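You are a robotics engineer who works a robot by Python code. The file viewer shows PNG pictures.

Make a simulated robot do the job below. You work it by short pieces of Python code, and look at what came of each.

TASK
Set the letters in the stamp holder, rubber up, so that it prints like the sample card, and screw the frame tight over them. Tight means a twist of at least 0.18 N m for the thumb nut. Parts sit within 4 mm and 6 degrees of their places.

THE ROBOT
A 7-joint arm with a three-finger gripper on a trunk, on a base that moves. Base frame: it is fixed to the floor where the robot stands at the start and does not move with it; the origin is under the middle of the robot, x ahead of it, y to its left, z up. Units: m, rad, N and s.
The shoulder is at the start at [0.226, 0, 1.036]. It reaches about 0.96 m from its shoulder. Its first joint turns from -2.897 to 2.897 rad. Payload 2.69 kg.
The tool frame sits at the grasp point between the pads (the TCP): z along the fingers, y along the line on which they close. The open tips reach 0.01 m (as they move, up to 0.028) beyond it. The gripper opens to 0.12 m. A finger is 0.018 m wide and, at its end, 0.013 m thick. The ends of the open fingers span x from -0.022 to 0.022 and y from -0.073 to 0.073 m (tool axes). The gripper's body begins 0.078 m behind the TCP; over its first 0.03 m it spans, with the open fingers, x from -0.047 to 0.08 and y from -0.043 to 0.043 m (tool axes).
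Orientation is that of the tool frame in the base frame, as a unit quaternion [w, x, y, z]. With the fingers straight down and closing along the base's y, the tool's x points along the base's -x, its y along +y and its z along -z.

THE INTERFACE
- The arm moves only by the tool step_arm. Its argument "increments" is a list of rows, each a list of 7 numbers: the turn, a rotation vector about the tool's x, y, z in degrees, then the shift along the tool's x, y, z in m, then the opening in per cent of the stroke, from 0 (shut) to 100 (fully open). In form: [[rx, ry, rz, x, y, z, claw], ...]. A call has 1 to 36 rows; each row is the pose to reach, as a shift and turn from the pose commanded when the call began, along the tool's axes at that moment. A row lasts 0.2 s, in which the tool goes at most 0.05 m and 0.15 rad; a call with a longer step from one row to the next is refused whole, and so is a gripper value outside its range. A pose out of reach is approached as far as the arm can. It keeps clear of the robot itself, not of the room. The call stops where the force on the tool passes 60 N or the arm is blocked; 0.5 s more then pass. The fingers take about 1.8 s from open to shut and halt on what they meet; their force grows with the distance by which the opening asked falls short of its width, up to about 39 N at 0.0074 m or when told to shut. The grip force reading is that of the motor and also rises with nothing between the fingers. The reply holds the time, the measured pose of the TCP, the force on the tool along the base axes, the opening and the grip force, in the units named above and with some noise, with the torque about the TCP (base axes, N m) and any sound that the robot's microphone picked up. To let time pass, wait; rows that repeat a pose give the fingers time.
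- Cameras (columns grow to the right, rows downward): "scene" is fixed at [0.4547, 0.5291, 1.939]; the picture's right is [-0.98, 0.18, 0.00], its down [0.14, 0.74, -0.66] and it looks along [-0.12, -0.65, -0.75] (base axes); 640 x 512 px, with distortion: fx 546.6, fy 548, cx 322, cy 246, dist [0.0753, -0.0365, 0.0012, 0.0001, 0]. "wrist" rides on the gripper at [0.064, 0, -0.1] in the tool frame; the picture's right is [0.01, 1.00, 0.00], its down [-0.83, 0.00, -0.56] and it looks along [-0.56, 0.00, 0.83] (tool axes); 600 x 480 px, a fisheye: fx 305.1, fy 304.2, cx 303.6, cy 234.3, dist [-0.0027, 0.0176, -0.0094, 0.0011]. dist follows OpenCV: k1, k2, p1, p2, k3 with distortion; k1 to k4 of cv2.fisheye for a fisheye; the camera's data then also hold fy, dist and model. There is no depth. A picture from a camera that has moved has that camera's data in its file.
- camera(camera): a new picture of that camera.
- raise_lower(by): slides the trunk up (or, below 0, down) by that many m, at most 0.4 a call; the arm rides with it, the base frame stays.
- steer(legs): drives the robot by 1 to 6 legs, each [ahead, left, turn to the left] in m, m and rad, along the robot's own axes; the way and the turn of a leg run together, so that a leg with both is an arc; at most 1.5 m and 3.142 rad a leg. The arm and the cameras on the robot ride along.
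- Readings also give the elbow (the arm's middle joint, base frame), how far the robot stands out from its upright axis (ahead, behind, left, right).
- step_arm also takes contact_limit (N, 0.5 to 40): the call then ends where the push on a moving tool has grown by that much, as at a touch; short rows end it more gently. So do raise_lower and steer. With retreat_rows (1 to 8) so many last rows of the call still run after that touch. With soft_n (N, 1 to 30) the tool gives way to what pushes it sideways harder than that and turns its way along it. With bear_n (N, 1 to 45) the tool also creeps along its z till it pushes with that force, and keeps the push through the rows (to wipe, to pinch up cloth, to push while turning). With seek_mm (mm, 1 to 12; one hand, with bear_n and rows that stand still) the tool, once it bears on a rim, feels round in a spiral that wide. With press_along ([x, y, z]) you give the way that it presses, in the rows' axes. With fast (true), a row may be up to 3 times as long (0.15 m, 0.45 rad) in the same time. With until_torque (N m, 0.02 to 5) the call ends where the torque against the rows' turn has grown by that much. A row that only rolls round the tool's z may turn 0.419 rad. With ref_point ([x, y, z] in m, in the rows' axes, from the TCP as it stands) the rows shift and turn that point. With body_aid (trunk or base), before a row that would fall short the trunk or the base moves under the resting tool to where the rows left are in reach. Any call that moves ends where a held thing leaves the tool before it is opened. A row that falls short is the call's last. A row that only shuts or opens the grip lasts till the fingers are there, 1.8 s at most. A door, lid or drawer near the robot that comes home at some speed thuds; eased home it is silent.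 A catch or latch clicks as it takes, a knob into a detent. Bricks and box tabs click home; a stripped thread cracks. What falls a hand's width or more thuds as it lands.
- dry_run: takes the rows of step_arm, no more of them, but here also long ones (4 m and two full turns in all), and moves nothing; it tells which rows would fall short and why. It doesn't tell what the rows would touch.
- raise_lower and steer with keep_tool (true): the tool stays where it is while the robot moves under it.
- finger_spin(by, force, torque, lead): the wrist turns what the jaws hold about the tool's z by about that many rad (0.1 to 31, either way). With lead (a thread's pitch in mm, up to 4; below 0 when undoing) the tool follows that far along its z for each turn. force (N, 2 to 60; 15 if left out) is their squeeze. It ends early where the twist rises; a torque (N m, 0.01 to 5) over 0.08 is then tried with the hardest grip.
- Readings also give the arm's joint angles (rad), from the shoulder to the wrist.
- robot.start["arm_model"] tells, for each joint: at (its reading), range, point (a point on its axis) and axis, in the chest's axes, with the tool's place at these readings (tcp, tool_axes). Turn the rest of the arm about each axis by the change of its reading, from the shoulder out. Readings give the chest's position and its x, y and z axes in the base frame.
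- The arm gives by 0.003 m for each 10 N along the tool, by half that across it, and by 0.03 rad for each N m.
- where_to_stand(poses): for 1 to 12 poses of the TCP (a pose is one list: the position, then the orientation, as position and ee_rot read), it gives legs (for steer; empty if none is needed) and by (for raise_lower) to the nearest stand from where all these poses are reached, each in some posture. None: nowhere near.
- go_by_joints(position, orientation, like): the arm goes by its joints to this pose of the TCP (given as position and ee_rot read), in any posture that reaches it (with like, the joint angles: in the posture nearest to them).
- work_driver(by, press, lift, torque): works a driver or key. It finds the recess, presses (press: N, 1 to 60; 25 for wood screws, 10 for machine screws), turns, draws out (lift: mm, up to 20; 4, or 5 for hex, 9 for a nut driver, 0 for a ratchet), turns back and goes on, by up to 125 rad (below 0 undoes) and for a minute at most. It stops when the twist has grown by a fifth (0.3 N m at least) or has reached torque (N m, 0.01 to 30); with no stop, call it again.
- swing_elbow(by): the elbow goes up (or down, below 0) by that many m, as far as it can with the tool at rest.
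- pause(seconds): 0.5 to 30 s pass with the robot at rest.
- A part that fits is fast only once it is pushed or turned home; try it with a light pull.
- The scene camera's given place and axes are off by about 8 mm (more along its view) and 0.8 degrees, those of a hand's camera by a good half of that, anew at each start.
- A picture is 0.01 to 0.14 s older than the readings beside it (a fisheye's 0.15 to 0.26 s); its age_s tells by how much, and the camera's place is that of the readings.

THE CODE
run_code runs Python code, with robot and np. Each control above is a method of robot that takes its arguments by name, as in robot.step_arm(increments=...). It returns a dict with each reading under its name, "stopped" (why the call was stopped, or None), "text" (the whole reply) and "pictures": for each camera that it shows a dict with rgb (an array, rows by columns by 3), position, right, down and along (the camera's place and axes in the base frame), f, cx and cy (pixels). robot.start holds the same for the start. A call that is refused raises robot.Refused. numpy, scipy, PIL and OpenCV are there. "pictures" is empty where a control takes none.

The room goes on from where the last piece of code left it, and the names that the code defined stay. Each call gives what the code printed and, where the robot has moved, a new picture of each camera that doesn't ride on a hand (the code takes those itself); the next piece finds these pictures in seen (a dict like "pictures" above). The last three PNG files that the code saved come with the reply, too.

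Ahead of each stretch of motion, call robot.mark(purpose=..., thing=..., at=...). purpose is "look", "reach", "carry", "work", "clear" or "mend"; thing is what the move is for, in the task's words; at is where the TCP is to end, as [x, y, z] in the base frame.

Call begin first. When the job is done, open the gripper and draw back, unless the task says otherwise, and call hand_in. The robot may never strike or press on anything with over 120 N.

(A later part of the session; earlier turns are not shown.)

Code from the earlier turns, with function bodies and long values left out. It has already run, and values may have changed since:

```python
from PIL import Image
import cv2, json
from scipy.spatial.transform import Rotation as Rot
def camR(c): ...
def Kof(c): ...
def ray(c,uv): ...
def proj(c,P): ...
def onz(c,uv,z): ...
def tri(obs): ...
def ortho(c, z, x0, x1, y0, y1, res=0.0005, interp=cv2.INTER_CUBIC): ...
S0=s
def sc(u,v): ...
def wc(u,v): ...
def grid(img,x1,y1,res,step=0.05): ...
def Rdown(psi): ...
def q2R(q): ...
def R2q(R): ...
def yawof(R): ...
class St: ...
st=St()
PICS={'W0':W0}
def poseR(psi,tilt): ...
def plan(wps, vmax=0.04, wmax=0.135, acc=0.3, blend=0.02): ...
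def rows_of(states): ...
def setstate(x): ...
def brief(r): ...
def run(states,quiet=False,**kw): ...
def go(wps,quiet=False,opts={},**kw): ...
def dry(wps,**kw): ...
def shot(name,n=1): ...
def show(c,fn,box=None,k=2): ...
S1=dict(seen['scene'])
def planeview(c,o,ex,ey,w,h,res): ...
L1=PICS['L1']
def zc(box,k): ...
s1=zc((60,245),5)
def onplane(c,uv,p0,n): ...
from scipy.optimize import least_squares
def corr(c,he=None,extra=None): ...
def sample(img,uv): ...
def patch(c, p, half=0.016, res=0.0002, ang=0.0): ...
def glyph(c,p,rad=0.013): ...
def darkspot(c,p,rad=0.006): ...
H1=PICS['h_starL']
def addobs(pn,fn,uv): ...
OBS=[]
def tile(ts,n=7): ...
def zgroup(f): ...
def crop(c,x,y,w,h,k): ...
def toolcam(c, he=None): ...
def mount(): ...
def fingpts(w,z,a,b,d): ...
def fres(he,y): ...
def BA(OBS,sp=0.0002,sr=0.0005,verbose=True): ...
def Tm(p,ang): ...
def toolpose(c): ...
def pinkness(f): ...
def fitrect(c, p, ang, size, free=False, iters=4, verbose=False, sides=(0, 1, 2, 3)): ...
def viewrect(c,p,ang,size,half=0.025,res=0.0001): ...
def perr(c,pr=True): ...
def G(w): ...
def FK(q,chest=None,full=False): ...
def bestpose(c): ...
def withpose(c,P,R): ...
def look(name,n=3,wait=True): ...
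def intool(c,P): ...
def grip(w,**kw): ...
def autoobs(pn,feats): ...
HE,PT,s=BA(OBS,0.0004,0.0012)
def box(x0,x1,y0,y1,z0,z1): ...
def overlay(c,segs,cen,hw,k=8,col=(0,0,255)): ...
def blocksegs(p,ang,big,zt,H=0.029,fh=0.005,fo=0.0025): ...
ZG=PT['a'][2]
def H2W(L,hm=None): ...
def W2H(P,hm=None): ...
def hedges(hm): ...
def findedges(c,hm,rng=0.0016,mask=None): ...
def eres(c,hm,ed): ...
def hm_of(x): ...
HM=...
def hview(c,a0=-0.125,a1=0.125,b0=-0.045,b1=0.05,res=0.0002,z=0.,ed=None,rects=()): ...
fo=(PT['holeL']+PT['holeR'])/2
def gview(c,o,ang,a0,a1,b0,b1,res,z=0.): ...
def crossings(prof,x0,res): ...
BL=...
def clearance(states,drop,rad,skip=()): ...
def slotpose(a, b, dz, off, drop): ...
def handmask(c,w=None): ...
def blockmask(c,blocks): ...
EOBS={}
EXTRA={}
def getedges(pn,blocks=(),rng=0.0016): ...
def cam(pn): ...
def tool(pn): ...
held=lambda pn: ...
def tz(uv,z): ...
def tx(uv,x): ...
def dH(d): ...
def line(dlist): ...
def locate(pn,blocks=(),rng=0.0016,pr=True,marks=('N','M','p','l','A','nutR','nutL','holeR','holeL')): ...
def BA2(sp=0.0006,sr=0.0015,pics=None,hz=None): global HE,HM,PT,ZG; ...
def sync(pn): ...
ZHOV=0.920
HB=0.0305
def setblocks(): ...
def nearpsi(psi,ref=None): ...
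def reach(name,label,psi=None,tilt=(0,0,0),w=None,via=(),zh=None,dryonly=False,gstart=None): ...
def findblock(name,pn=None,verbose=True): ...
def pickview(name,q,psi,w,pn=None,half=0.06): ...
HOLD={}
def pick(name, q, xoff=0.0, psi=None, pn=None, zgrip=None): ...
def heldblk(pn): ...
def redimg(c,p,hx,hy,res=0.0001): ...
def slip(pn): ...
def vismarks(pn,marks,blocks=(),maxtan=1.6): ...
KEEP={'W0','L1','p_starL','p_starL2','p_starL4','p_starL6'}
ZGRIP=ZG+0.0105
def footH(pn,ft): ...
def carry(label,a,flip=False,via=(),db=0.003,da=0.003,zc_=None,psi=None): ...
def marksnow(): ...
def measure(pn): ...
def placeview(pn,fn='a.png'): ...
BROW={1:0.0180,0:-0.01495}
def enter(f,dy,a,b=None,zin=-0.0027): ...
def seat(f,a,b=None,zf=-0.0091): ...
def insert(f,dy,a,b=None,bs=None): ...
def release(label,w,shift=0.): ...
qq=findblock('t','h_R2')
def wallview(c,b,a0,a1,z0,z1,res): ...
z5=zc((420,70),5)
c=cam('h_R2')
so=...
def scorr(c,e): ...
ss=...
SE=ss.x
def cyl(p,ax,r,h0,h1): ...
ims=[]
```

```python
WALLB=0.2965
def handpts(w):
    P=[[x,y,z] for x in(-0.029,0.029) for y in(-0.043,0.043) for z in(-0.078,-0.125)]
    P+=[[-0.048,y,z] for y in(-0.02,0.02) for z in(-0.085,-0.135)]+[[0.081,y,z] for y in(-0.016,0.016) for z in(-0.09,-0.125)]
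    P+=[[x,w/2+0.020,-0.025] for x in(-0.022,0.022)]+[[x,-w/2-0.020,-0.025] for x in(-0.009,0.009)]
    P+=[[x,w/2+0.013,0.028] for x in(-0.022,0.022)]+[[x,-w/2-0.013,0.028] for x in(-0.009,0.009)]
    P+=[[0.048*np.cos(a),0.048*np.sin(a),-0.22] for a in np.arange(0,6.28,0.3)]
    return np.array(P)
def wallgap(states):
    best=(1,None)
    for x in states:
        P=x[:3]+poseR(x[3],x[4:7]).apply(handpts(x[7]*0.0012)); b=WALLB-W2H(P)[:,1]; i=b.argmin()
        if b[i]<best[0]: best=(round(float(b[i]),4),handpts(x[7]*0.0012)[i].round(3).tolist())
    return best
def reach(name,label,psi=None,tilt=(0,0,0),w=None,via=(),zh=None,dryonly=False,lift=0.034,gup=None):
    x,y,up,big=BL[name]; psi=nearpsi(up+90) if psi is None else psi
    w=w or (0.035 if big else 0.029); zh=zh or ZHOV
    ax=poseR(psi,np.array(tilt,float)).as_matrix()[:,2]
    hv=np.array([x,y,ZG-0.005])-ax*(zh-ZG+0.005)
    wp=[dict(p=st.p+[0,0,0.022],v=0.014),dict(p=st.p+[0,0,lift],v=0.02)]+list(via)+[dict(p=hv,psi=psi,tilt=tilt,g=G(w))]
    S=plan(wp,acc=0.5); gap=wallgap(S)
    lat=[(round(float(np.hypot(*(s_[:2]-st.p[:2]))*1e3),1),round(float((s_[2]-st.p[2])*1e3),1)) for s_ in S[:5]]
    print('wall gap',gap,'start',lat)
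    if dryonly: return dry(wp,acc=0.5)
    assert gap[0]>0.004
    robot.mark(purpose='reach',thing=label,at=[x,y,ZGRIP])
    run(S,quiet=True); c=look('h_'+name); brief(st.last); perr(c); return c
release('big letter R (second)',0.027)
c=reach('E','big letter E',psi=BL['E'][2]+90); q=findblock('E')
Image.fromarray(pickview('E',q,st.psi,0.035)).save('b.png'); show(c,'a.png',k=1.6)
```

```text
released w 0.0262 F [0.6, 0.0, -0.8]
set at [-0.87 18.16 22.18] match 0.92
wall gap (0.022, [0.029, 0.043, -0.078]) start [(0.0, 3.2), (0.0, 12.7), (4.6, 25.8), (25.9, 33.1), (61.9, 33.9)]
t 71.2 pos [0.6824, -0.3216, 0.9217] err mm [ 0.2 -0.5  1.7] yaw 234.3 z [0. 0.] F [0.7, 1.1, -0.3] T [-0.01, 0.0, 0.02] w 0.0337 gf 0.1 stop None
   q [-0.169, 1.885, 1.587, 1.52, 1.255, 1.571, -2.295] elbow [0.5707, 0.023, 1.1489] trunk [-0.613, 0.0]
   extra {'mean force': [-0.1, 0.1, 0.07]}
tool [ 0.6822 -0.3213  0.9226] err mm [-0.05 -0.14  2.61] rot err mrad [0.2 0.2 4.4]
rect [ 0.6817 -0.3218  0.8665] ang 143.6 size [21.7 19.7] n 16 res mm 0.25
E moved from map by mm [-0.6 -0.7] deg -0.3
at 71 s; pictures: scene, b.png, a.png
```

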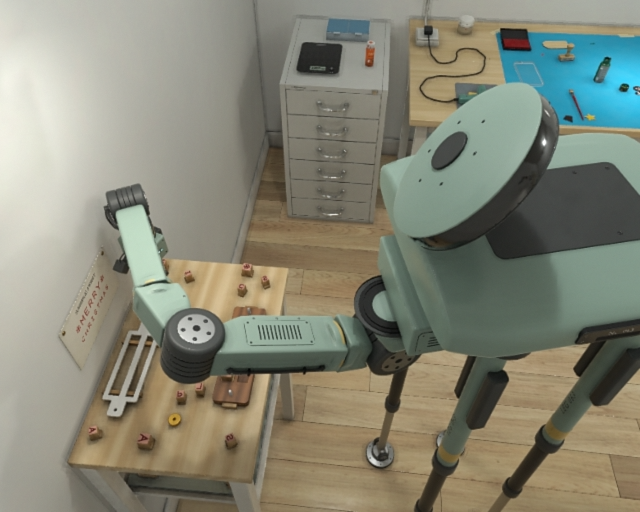

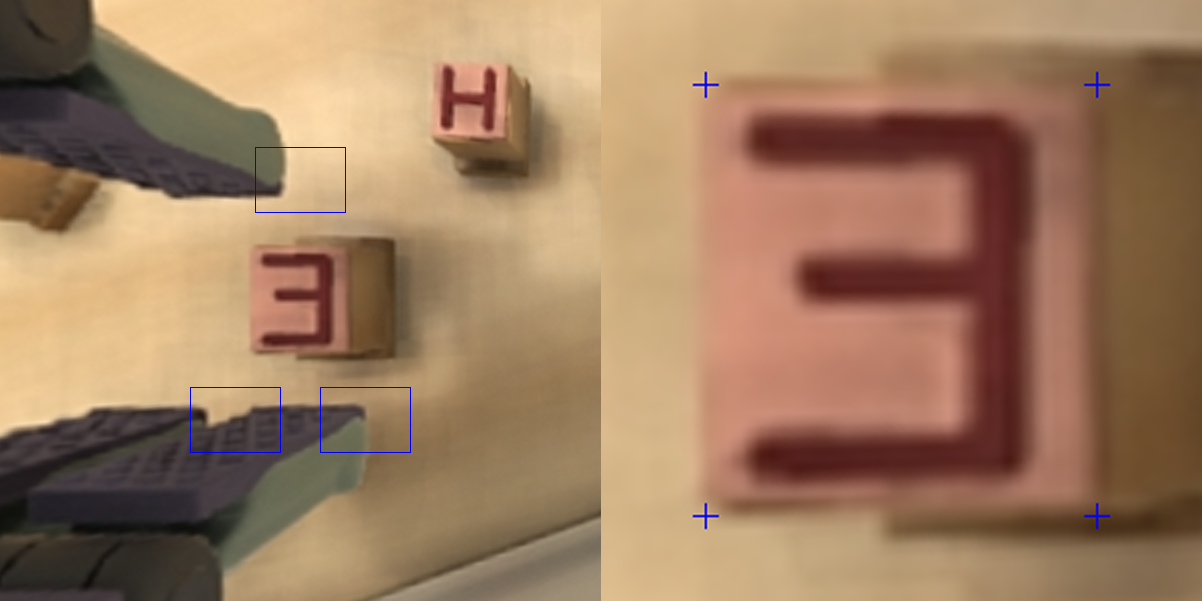

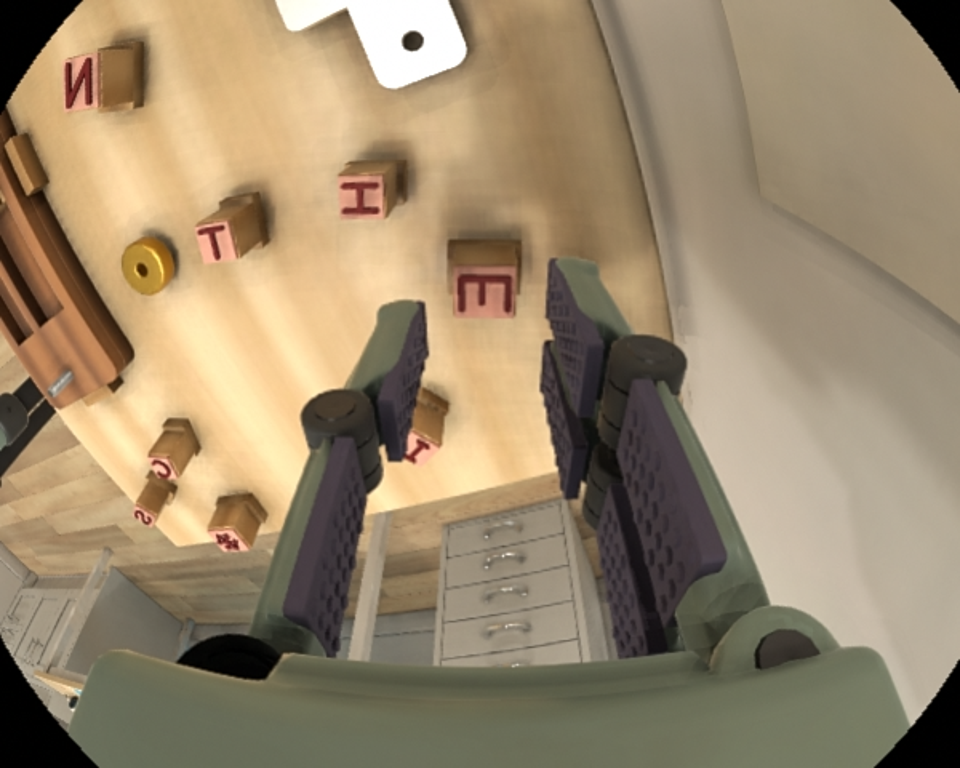

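```python
have={(p,f) for p,f,_ in OBS}
for pn,ms,bl in[('h_R2',['R2','t','i','Star2','nutR'],()),('h_E',['E','t','h','N','nutR','holeR','c'],()),('p_R1',['M','N','l'],())]:
    for m,uv in vismarks(pn,ms,bl):
        if (pn,m) not in have: addobs(pn,m,uv)
KEEP|={'p_R1','h_R2'}
getedges('h_R2',rng=0.002)
for k in list(EOBS):
    if k not in KEEP: EOBS.pop(k)
BA2(hz=-0.0122); ZS=ZG+0.0100; ZGRIP=ZG+0.0105; PSI=HM['ang']+90
def carry(label,a,flip=False,via=(),db=0.003,da=0.003,zc_=None,psi=None,first=None):
    big=HOLD['big']; drop=HOLD['z']+HB; psi=psi if psi is not None else PSI+(180 if flip else 0); sg=-1 if flip else 1
    hv=H2W([a+da-sg*HOLD['x'],BROW[big]-sg*db,0.0026+drop]); zc_=zc_ or ZS+drop+0.012
    fin=H2W([a-sg*HOLD['x'],BROW[big],-0.0087+drop])
    ax=st.R.as_matrix()[:,2]
    wp=[dict(p=st.p-ax*(zc_-st.p[2]),v=0.025)]+list(via)+[dict(p=np.r_[(hv+dH([0.006,0,0]))[:2],zc_],psi=psi,tilt=(0,0,0)),dict(p=hv+dH([0.002,0,0.012]),v=0.014),dict(p=hv,v=0.008)]
    S=plan(wp,acc=0.5); gap=wallgap(S); cl=clearance([s_ for s_ in S if np.hypot(*(s_[:2]-st.p[:2]))>0.004],drop,0.017,skip=(HOLD['name'],))
    print(len(S),'rows; clearance',cl,'wall',gap); assert gap[0]>0.003 and cl[0]>0.005
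    robot.mark(purpose='carry',thing=label,at=list(fin))
    run(S,quiet=True); pn='p_'+HOLD['name']; c=look(pn); brief(st.last); perr(c); return measure(pn)
def doplace(label,a,flip=False,b=None,bs=None,**kw):
    f,dy=carry(label,a,flip,**kw); sg=-1 if flip else 1
    if abs(f[0]-a-0.003)<0.0022 and abs(f[1]-BROW[HOLD['big']]+sg*0.003)<0.0022 and 0.0010<f[2]<0.0050:
        ok,f,dy=insert(f,dy,a,b=b,bs=bs); print('OK' if ok else 'CHECK'); return ok,f,dy
    print('HOVER OFF'); placeview('p_'+HOLD['name']); return False,f,dy
qq=findblock('h','h_E'); BL['h']=(qq[0][0],qq[0][1],qq[1],0)
EXTRA.pop('h_E'); q=findblock('E')
if pick('E',q):
    ok,f,dy=doplace('big letter E',0.0200,b=0.01805,bs=0.0183)
```

```text
HE [ 0.07 -5.57  1.15 -2.34  1.16  3.59] sd [0.17 0.42 0.68 0.83 1.   1.06] cost 190.3 fing [ 9.9  27.81  8.98 13.15  0.13]
{'glyph': 0.8687, 'hole': 0.8553, 'nut': 0.8506, 'stud': 0.8742} {'o': [0.5054, -0.126, 0.8565], 'ang': -16.2506, 'La': 0.0727, 'Lb': 0.0725, 'b0': 0.0035, 'b1': 0.0325, 's0': -0.0035, 's1': -0.0264, 'oa': 0.1184, 'ob1': 0.0412, 'ob0': -0.0351}
  L1 [-0.14  0.73  0.45  0.5   0.42 -0.55]
  W0 [ 0.01 -0.04  0.19 -0.45 -0.72  0.13]
  g_starL [ 0.19 -0.52  0.1   0.19 -0.2   1.2 ]
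  h_E [-0.4   0.24 -0.71  0.49 -0.27 -0.15]
  h_R1 [-0.25  0.16 -0.33 -0.26 -0.02 -0.38]
  h_R2 [ 0.62 -0.37 -0.39 -0.11  1.41 -1.1 ]
  h_Y [-0.07  0.13  0.29  0.09 -0.26  0.41]
  h_starL [-0.24 -0.05  0.47  0.37  1.03 -0.93]
  p_R1 [-0.31 -0.03 -0.13  1.13 -0.01  1.28]
  p_starL [ 0.32 -0.22  0.19  0.21 -1.21  0.23]
  p_starL2 [ 0.03  0.05 -0.13 -0.36  0.05  0.42]
  p_starL4 [ 0.31 -0.06 -0.09 -0.44  0.18  0.41]
  p_starL6 [ 0.01  0.03  0.02  0.26  0.9  -0.46]
rect [ 0.6701 -0.2707  0.8668] ang -39.4 size [15.5 14.9] n 16 res mm 0.13
h moved from map by mm [-0.5 -1.2] deg 0.2
rect [ 0.6817 -0.3217  0.8668] ang 143.7 size [21.7 19.7] n 16 res mm 0.25
E moved from map by mm [-0.5 -0.6] deg -0.2
t 73.4 pos [0.6819, -0.3232, 0.8774] err mm [ 0.1 -1.6  0.9] yaw 233.7 z [0. 0.] F [0.2, 0.2, 0.1] T [0.02, 0.02, 0.03] w 0.022 gf 10.4 stop None
   q [-0.168, 1.833, 1.641, 1.552, 1.307, 1.508, -2.306] elbow [0.5756, 0.0227, 1.1286] trunk [-0.613, 0.0]
   extra {'mean force': [0.02, 0.01, 0.14], "joints allow a turn about the tool's z of": [5.236, -0.698]}
rect [ 0.0004 -0.      0.012 ] ang 88.8 size [21.7 19.7] n 8 res mm 0.32
in hand: x 0.37 z 10.06 glyph [ 3.05 -0.99 10.06]
28 rows; clearance (0.0172, 'h') wall (0.0221, [0.029, 0.043, -0.078])
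t 79.8 pos [0.5131, -0.151, 0.9014] err mm [-0.4  0.9  1.7] yaw 74.0 z [0. 0.] F [-0.3, 0.8, 0.0] T [-0.02, -0.01, 0.0] w 0.022 gf 10.6 stop None
   q [-0.712, 1.684, 1.292, 2.358, 1.29, 1.682, 0.175] elbow [0.5189, 0.2063, 1.0868] trunk [-0.613, 0.0]
   extra {'mean force': [-0.04, 0.12, 0.02]}
tool [ 0.5131 -0.1519  0.9016] err mm [-0.38  0.08  1.92] rot err mrad [-1.2  0.7  2. ]
locate [-0.05  0.49 -0.19 -2.5  -0.7  -1.77] n {0: 7, 1: 10, 3: 1, 4: 11, 5: 12, 7: 4, 8: 30, 9: 22, 11: 10} med mm 0.065 ['M', 'N', 't', 'nutR'] [-0.23  0.23  0.37  0.82 -0.3  -0.49 -0.8   0.16]
slip mm [0.  0.1] match 0.94
foot [22.93 14.82  4.18] dyaw 0.01
enter F [0.28, 0.33, -0.32] w 0.022
locate [-0.31 -0.2  -0.31 -1.8  -1.23 -0.56] n {0: 5, 1: 9, 3: 2, 4: 8, 5: 13, 6: 2, 7: 4, 8: 32, 9: 23, 11: 11} med mm 0.061 ['M', 'N', 't', 'nutR'] [-0.15 -0.19  0.79  0.92 -0.13 -0.42 -0.67  0.2 ]
slip mm [0.  0.1] match 0.94
foot [20.45 17.77 -2.83] dyaw 0.04
seat F [-0.05, -0.18, 0.31] w 0.022
locate [-0.88  0.58 -0.24 -3.13 -3.32 -2.08] n {0: 5, 1: 8, 3: 2, 4: 9, 5: 13, 6: 2, 7: 4, 8: 30, 9: 23, 11: 11} med mm 0.069 ['N', 't', 'nutR'] [ 0.28  0.39 -0.32 -0.24 -1.46  0.22]
slip mm [0.  0.1] match 0.94
foot [20.34 18.28 -8.51] dyaw -0.03
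OK
at 83 s; pictures: scene, a.png
```

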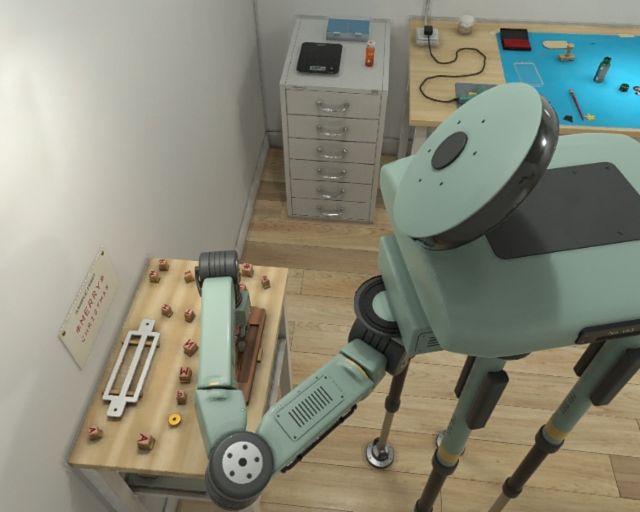

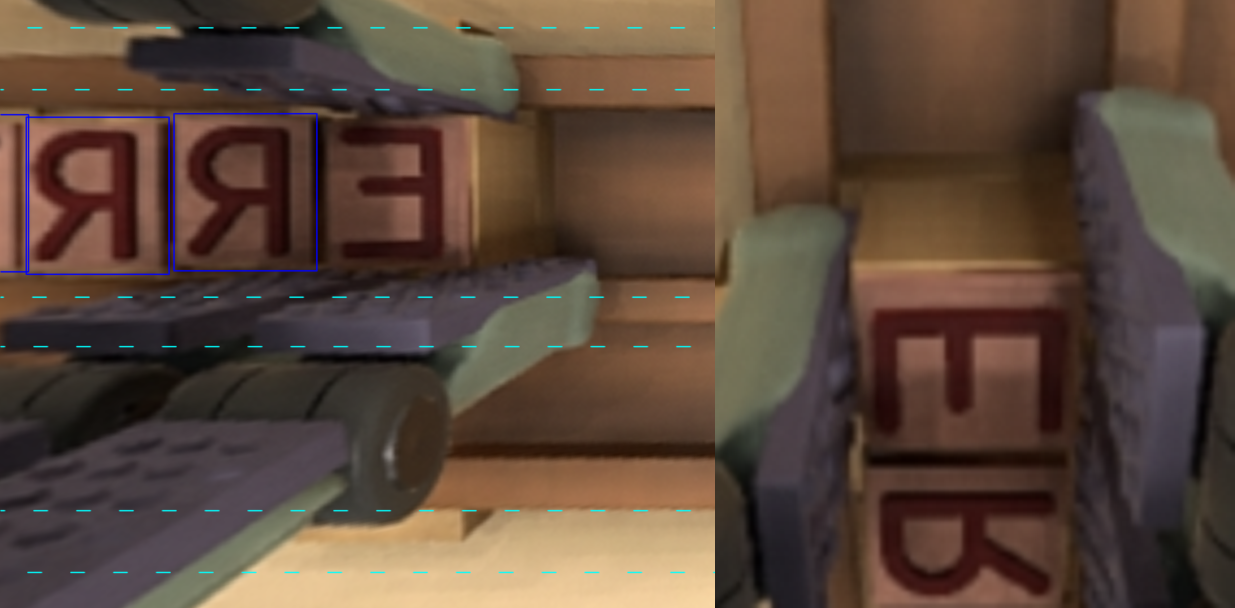

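```python
release('big letter E',0.027)
KEEP.discard('h_R2'); KEEP|={'p_E'}
have={(p,f) for p,f,_ in OBS}
for m,uv in vismarks('p_E',['M','N','t','nutR']): addobs('p_E',m,uv)
for k in list(EOBS):
    if k not in KEEP: EOBS.pop(k)
BA2(hz=-0.0122); ZS=ZG+0.0100; ZGRIP=ZG+0.0105; PSI=HM['ang']+90
c=reach('M','big letter M'); q=findblock('M')
Image.fromarray(pickview('M',q,st.psi,0.035)).save('b.png'); show(c,'a.png',k=1.6)
```

```text
released w 0.0264 F [-0.8, -0.2, 0.2]
set at [20.51 18.13 22.15] match 0.95
HE [-0.02 -5.41  1.18 -1.11  1.8   3.37] sd [0.18 0.42 0.68 0.82 1.07 1.03] cost 124.7 fing [ 9.9  27.84  8.98 13.14  0.12]
{'glyph': 0.8685, 'hole': 0.8551, 'nut': 0.8504, 'stud': 0.8741} {'o': [0.5055, -0.126, 0.8563], 'ang': -16.2065, 'La': 0.0729, 'Lb': 0.0728, 'b0': 0.0034, 'b1': 0.0326, 's0': -0.0034, 's1': -0.0265, 'oa': 0.1183, 'ob1': 0.0412, 'ob0': -0.0351}
  L1 [-0.09  0.71  0.37  0.64 -0.03 -0.51]
  W0 [ 0.01 -0.    0.29 -0.49 -1.2  -0.03]
  g_starL [ 0.22 -0.45 -0.04  0.25 -0.3   1.24]
  h_E [-0.3   0.35 -0.57  0.53 -0.19 -0.39]
  h_R1 [-0.33  0.15 -0.3  -0.04 -0.03 -0.63]
  h_R2 [ 0.23 -0.33 -0.03  0.08 -0.58 -0.15]
  h_Y [-0.09  0.17  0.23  0.18 -0.31  0.38]
  h_starL [-0.2   0.07  0.31  0.53  0.87 -0.84]
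  p_E [ 0.12  0.21 -0.3  -1.19 -0.12 -1.41]
  p_R1 [-0.25 -0.02 -0.12  0.75  0.24  1.64]
  p_starL [ 0.34 -0.37  0.22  0.55 -1.16  0.4 ]
  p_starL2 [ 0.04 -0.08 -0.1  -0.16  0.06  0.61]
  p_starL4 [ 0.32 -0.21 -0.07 -0.21  0.16  0.59]
  p_starL6 [ 0.01 -0.12  0.04  0.5   0.87 -0.27]
wall gap (0.1027, [0.081, 0.016, -0.09]) start [(0.0, 3.4), (0.0, 13.5), (1.5, 26.7), (7.6, 33.4), (17.4, 33.7)]
t 88.5 pos [0.6312, -0.0938, 0.9214] err mm [0.2 0.4 1.4] yaw 169.3 z [ 0.003 -0.006] F [-0.9, -0.2, -0.1] T [-0.02, 0.0, 0.0] w 0.0343 gf 0.2 stop None
   q [-0.852, 1.857, 1.415, 2.058, 1.248, 1.564, -1.044] elbow [0.4776, 0.2357, 1.1444] trunk [-0.613, 0.0]
   extra {'mean force': [-0.22, -0.37, 0.12]}
tool [ 0.6318 -0.0937  0.9204] err mm [0.77 0.54 0.44] rot err mrad [-4.1 -2.8 -0.5]
rect [ 0.6298 -0.0947  0.8666] ang 81.9 size [21.7 19.7] n 16 res mm 0.35
M moved from map by mm [-1.2 -0.5] deg 2.5
at 88 s; pictures: scene, b.png, a.png
```

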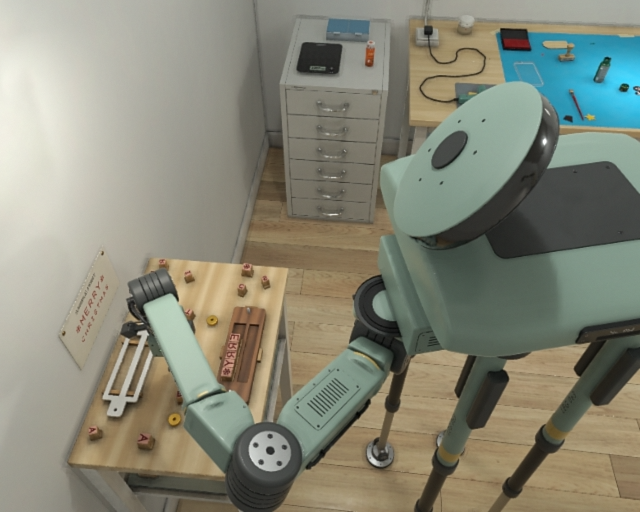

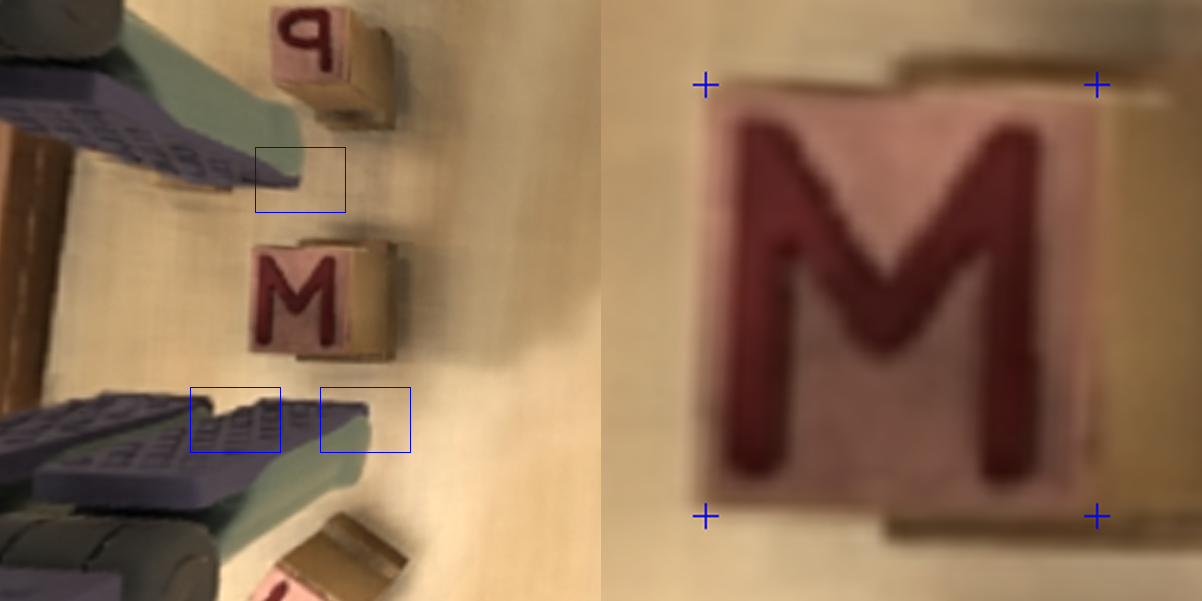

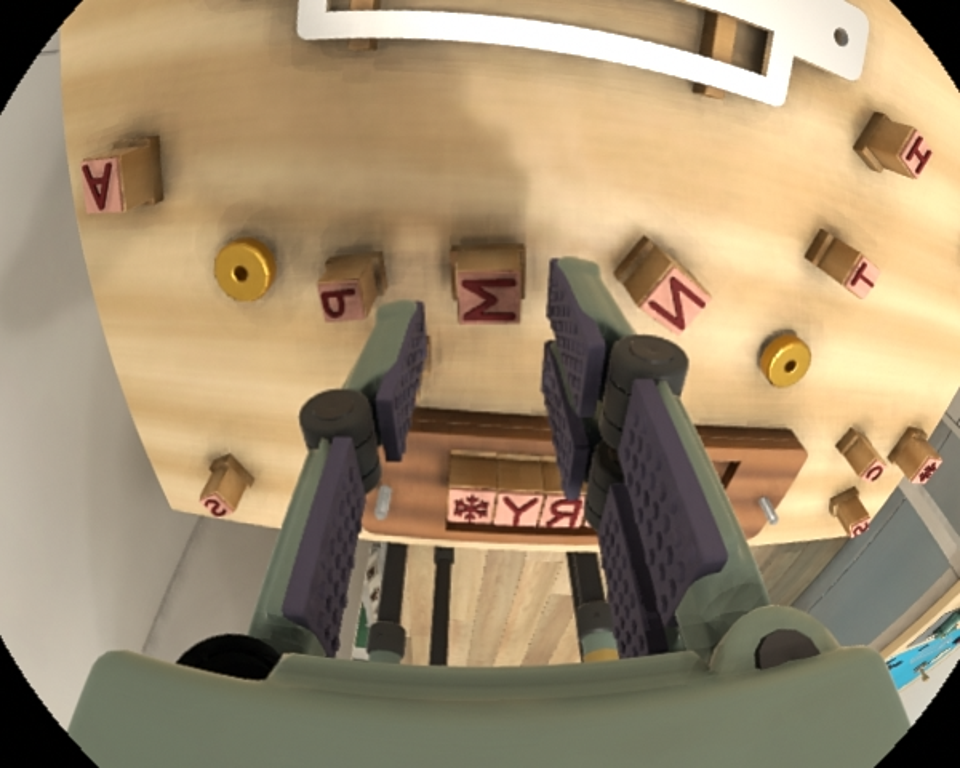

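```python
if pick('M',q,psi=170.2):
    ok,f,dy=doplace('big letter M',0.0409,b=0.0181,bs=0.0183)
```

```text
t 90.9 pos [0.6293, -0.0943, 0.8775] err mm [ 0.2  1.  -1.1] yaw 170.2 z [-0.    -0.004] F [0.0, 0.1, -0.8] T [0.02, 0.01, 0.04] w 0.0219 gf 11.0 stop None
   q [-0.845, 1.815, 1.501, 2.094, 1.325, 1.504, -1.08] elbow [0.4842, 0.238, 1.1241] trunk [-0.613, 0.0]
   extra {'mean force': [0.19, -0.09, 0.11], "joints allow a turn about the tool's z of": [4.014, -1.92]}
rect [-0.0008  0.      0.0117] ang 89.1 size [21.7 19.7] n 8 res mm 0.16
in hand: x -0.83 z 9.84 glyph [ 0.08 -0.99  9.84]
20 rows; clearance (0.022, 'N') wall (0.1041, [0.081, 0.016, -0.09])
t 95.8 pos [0.5074, -0.1728, 0.8999] err mm [0.  0.4 0.6] yaw 74.1 z [-0.    -0.003] F [0.8, -0.7, 0.0] T [-0.03, 0.01, 0.01] w 0.0219 gf 10.8 stop None
   q [-0.642, 1.688, 1.304, 2.346, 1.302, 1.674, 0.117] elbow [0.5313, 0.1853, 1.0865] trunk [-0.613, 0.0]
   extra {'mean force': [0.36, -0.13, -0.06]}
tool [ 0.508  -0.173   0.8995] err mm [0.62 0.2  0.25] rot err mrad [-2.8 -0.6  2.7]
locate [-0.73  0.62  0.19 -2.44 -2.2  -1.04] n {0: 1, 1: 4, 3: 4, 4: 11, 5: 8, 6: 5, 7: 5, 8: 35, 9: 17, 10: 2} med mm 0.108 ['N', 't', 'nutR'] [ 0.06  0.87 -0.02  0.37 -0.71  0.51]
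slip mm [ 0.  -0.1] match 0.90
foot [43.48 15.27  2.92] dyaw 0.09
enter F [-0.16, -0.37, -0.04] w 0.0219
locate [-1.26 -0.27  0.35 -0.58 -3.82 -0.84] n {0: 1, 1: 4, 3: 6, 4: 8, 5: 9, 6: 4, 7: 5, 8: 35, 9: 18, 10: 7, 11: 10} med mm 0.096 ['N', 't', 'nutR'] [ 0.21  0.59  0.16  0.56 -0.88  0.54]
slip mm [ 0.  -0.1] match 0.90
foot [41.28 18.12 -2.67] dyaw 0.08
seat F [0.18, 0.13, 0.65] w 0.0219
locate [-0.31  0.01  0.25 -2.31 -1.42 -0.45] n {1: 3, 3: 4, 4: 9, 5: 8, 6: 4, 7: 5, 8: 36, 9: 18, 10: 2, 11: 1} med mm 0.078 ['N', 't', 'nutR'] [ 0.1   0.93  0.16  0.32 -0.7   0.64]
slip mm [-0.1 -0.1] match 0.89
foot [40.32 18.37 -8.83] dyaw 0.10
OK
at 99 s; pictures: scene, a.png
```

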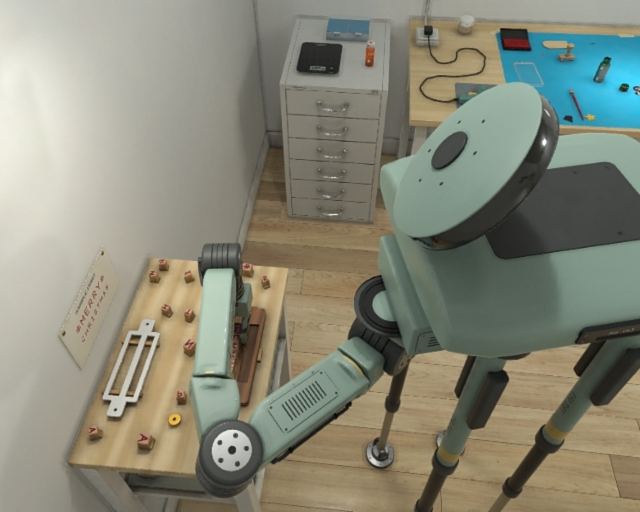

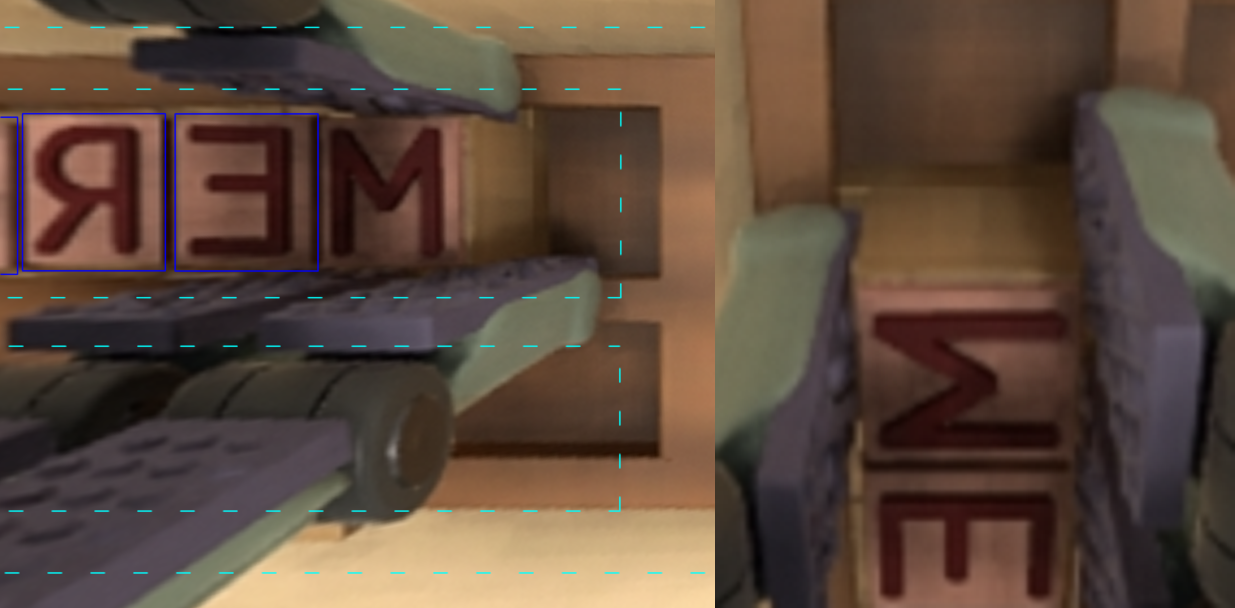

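```python
release('big letter M',0.027)
c=reach('Star2','big snowflake letter (right)'); q=findblock('Star2')
Image.fromarray(pickview('Star2',q,st.psi,0.035)).save('b.png'); show(c,'a.png',k=1.6)
```

```text
released w 0.0263 F [0.4, 0.1, -0.1]
set at [40.66 18.35 22.17] match 0.89
wall gap (0.216, [-0.01, -0.047, -0.22]) start [(0.0, 3.5), (0.0, 14.0), (6.6, 27.2), (31.9, 33.5), (70.9, 33.5)]
t 102.6 pos [0.4729, -0.3559, 0.9183] err mm [ 0.2 -0.1 -1.7] yaw 67.0 z [0.001 0.003] F [1.2, -0.1, 0.3] T [-0.03, 0.01, -0.01] w 0.0341 gf 0.0 stop None
   q [-0.065, 1.798, 1.393, 1.995, 1.292, 1.637, 0.014] elbow [0.5794, -0.0107, 1.122] trunk [-0.613, 0.0]
   extra {'mean force': [-0.17, -0.02, 0.01]}
tool [ 0.4726 -0.3566  0.9182] err mm [-0.1  -0.84 -1.78] rot err mrad [ 0.4 -1.  -2.3]
rect [ 0.4716 -0.3559  0.8666] ang -22.4 size [21.7 19.7] n 16 res mm 0.25
Star2 moved from map by mm [-1.2 -0.2] deg 0.5
at 103 s; pictures: scene, b.png, a.png
```

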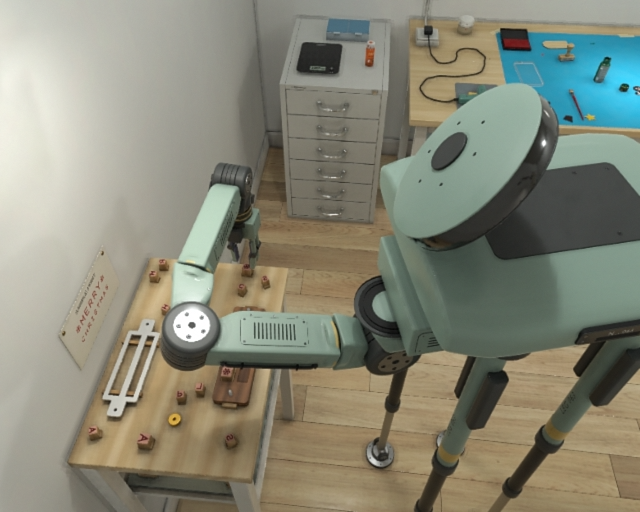

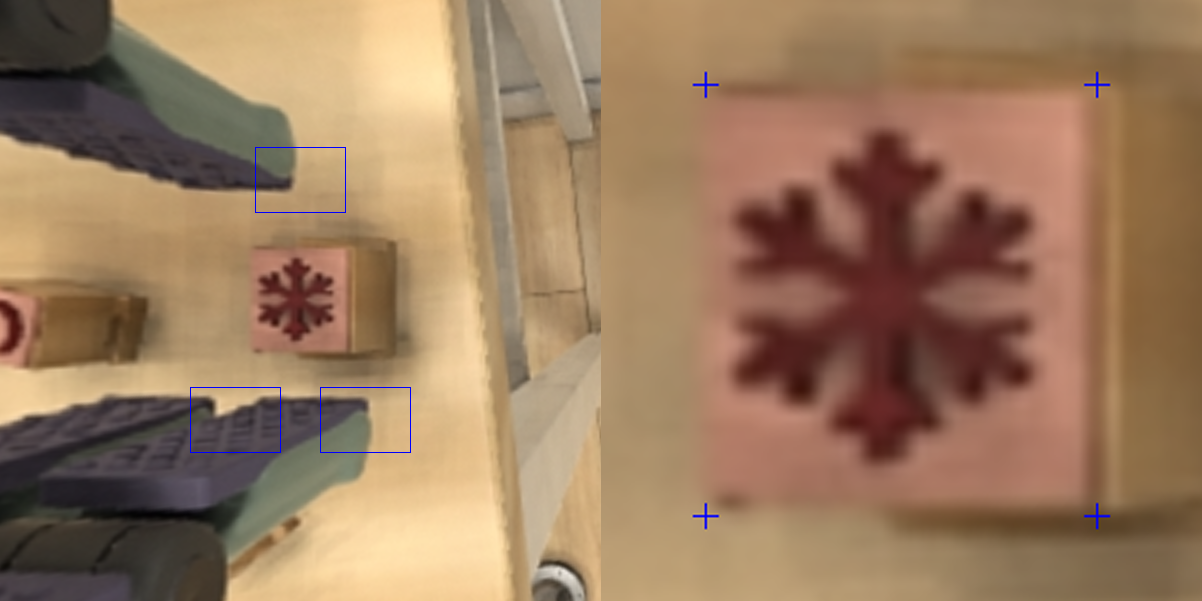

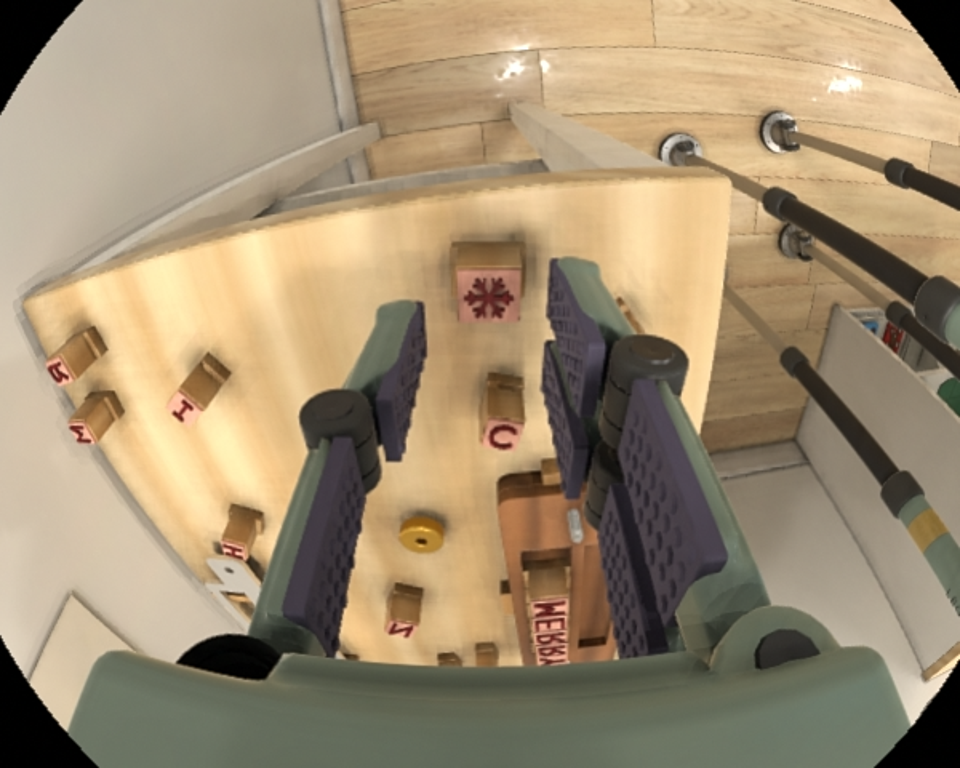

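```python
if pick('Star2',q):
    f,dy=carry('big snowflake letter (right)',0.0615)
    pn='p_Star2'; placeview(pn); Image.fromarray(hview(cam(pn),0.0,0.125,res=0.00013,ed=EOBS[pn])).save('b.png')
```

```text
t 105.0 pos [0.4738, -0.3553, 0.8824] err mm [ 2.1 -0.2  1.6] yaw 67.4 z [0.002 0.001] F [0.6, -0.2, -0.7] T [-0.01, 0.0, -0.02] w 0.0221 gf 10.8 stop None
   q [-0.07, 1.756, 1.464, 2.028, 1.36, 1.585, -0.005] elbow [0.5804, -0.0096, 1.1041] trunk [-0.613, 0.0]
   extra {'mean force': [-0.12, 0.11, -0.18], "joints allow a turn about the tool's z of": [2.967, -3.142]}
rect [ 0.0013 -0.      0.0136] ang 90.6 size [21.7 19.7] n 8 res mm 0.21
in hand: x 1.35 z 11.74 glyph [ 1.28 -0.18 11.74]
12 rows; clearance (0.017, 'c') wall (0.2173, [-0.01, -0.047, -0.22])
t 108.2 pos [0.5039, -0.1885, 0.9009] err mm [ 1.7  2.4 -0.3] yaw 73.7 z [ 0.003 -0.   ] F [-0.3, -0.5, -0.2] T [0.03, 0.01, 0.0] w 0.0221 gf 10.5 stop None
   q [-0.583, 1.707, 1.307, 2.325, 1.295, 1.667, 0.082] elbow [0.5428, 0.1676, 1.0947] trunk [-0.613, 0.0]
   extra {'mean force': [-0.28, 0.14, -0.11]}
tool [ 0.504  -0.1896  0.9006] err mm [ 1.81  1.21 -0.56] rot err mrad [-0.7 -3.4 -1.3]
locate [-1.02 -0.26  1.11 -2.53 -1.45 -2.64] n {4: 11, 5: 5, 6: 5, 7: 2, 8: 34, 9: 16, 10: 13, 11: 4} med mm 0.181 ['N', 't', 'h', 'nutR'] [-0.04  0.6   0.09  0.24  0.05  0.32 -0.59  0.22]
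slip mm [-0.1  0. ] match 0.95
foot [63.54 16.2   3.02] dyaw -0.22
at 108 s; pictures: scene, a.png, b.png
```

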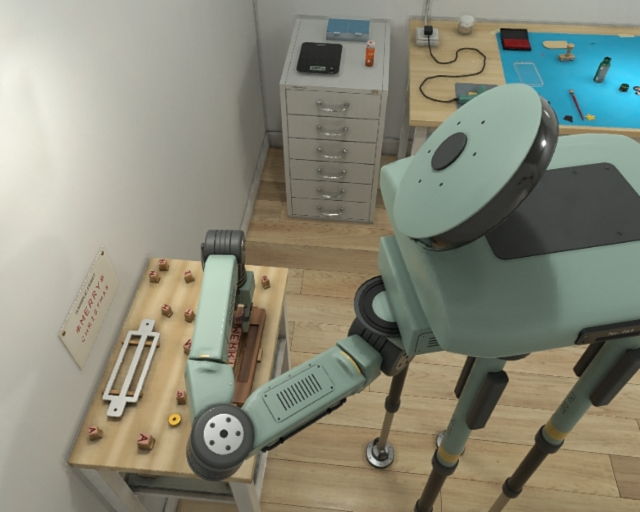

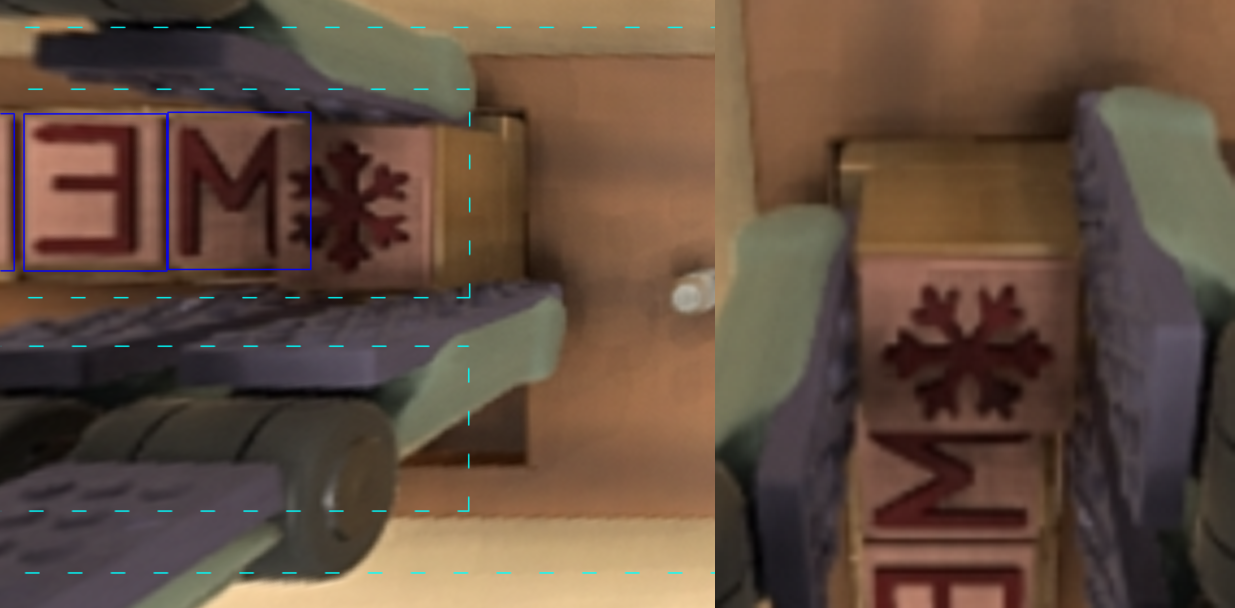

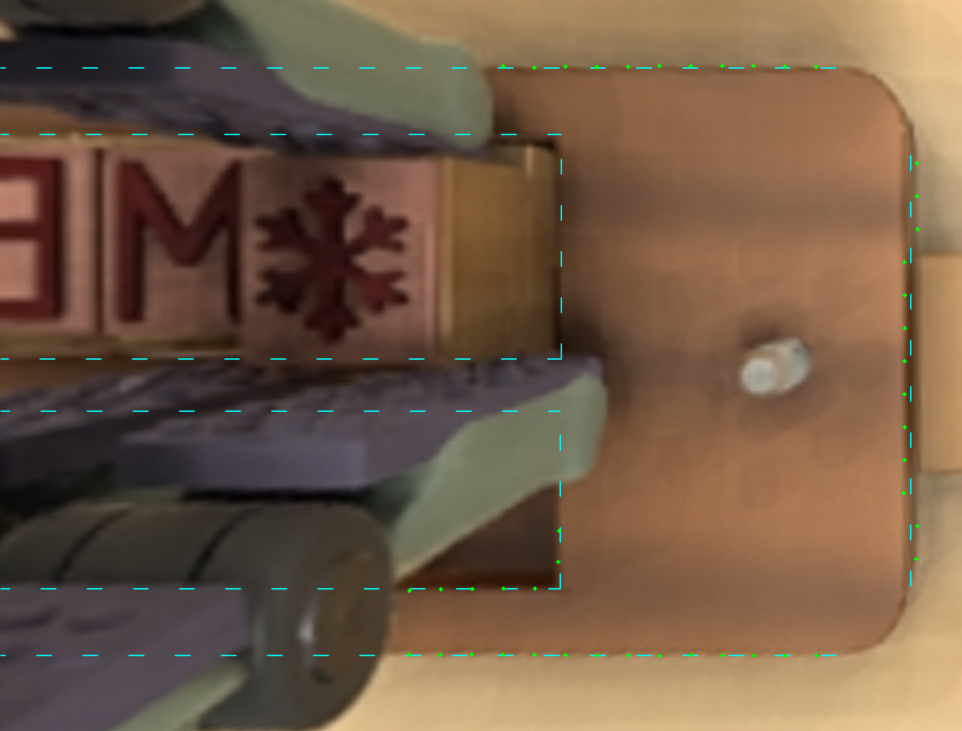

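```python
_fe=findedges
def findedges(c,hm,rng=0.0016,mask=None):
    ed=_fe(c,hm,rng,mask); L=W2H(c['position'],hm); E=hedges(hm); out=[]
    for e in ed:
        ax,val,_,_,sg,kind=E[e[0]]
        if kind=='o' and sg*(L[ax]-val)>-0.004: continue   # side face may show
        if kind=='o' and ax==0 and abs(L[0]-val)>0.15: continue
        out.append(e)
    return out
f,dy=measure('p_Star2')
ok,f,dy=insert(f,0.,0.0608,b=0.0181,bs=0.0183) ; print(ok)
```

```text
locate [-1.12 -0.19  0.99 -1.92 -2.11 -3.01] n {4: 11, 5: 5, 6: 5, 7: 2, 8: 35, 9: 16} med mm 0.117 ['N', 't', 'h', 'nutR'] [-0.07  0.5  -0.02  0.05 -0.02  0.22 -0.7   0.05]
slip mm [-0.1  0. ] match 0.95
foot [63.4  16.18  2.95] dyaw -0.25
enter F [0.15, -0.43, 0.17] w 0.0221
locate [-0.74  0.49  0.41 -1.12 -3.48 -2.8 ] n {4: 9, 5: 4, 6: 5, 7: 3, 8: 33, 9: 15} med mm 0.108 ['N', 't', 'nutR'] [-0.02  0.42  0.07  0.26 -0.71  0.15]
slip mm [-0.1  0. ] match 0.95
foot [61.76 18.15 -2.88] dyaw -0.22
seat F [1.39, -0.43, 2.95] w 0.0221
locate [-0.53  0.48  0.49 -2.55 -1.86 -1.64] n {4: 8, 5: 4, 6: 5, 7: 3, 8: 35, 9: 16} med mm 0.100 ['N', 't', 'nutR'] [ 0.14  0.69  0.09  0.32 -0.64  0.3 ]
slip mm [-0.1  0. ] match 0.95
foot [60.85 17.84 -7.46] dyaw -0.15
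False
at 112 s; pictures: scene, a.png
```

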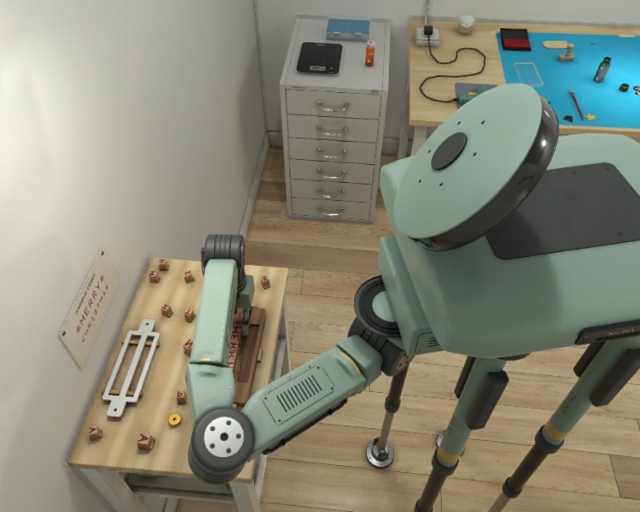

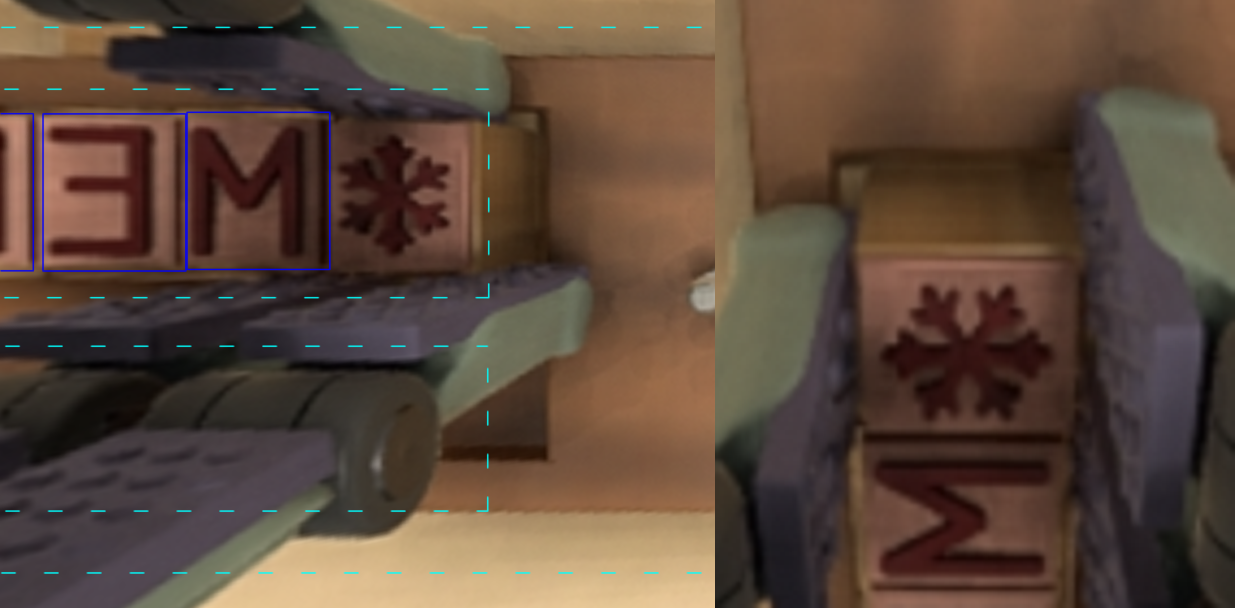

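```python
release('big snowflake letter (right)',0.027)
ims=[]
for n,pn in[('s1','h_Y'),('s2','h_R1'),('h','h_E'),('i','h_R2')]:
    qq=findblock(n,pn,False); im=patch(corr(PICS[pn]),[*qq[0][:2],ZG],0.009,0.00006,qq[1])[0]; ims+= [im,im[::-1,::-1]]
ims=ims[0::2]+ims[1::2]
card=wallview(cam('h_R1'),0.2966,-0.03,0.0422,0.958,0.98,0.00006)[:,::-1]
t_=tile(ims,4); card=cv2.resize(card,(t_.shape[1],int(card.shape[0]*t_.shape[1]/card.shape[1])))
Image.fromarray(np.vstack([t_,card])).save('a.png')
c=PICS['p_Star2']; t=toolcam(c)
Z,Yy=np.meshgrid(np.arange(-0.03,0.032,0.0001),np.arange(-0.035,-0.005,0.0001),indexing='ij')
ims=[]
for cc,w in((PICS['h_Star2'],0.0341),(PICS['h_starL'],0.0385)):
    uv=proj(toolcam(cc),np.stack([np.full_like(Z,0.007),Yy-w/2+0.011,Z],-1)).astype(np.float32); im=cv2.remap(cc['rgb'],uv[...,0],uv[...,1],cv2.INTER_CUBIC)
    for y in(-0.011,-0.024): cv2.line(im,(int((y+0.035)*1e4),0),(int((y+0.035)*1e4),620),(0,0,255),1)
    cv2.line(im,(0,int((0.0105+0.03)*1e4)),(300,int((0.0105+0.03)*1e4)),(255,0,0),1); ims.append(im)
Image.fromarray(np.hstack(ims)).save('b.png')
```

```text
released w 0.0265 F [0.1, -0.2, 0.1]
set at [60.4  17.74 22.17] match 0.95
s1 moved from map by mm [-0.  -0.2] deg 0.1
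s2 moved from map by mm [ 0.1 -0.2] deg -0.0
h moved from map by mm [-0.1  0. ] deg 0.0
i moved from map by mm [-0.9 -0.1] deg -0.4
at 112 s; pictures: scene, a.png, b.png
```

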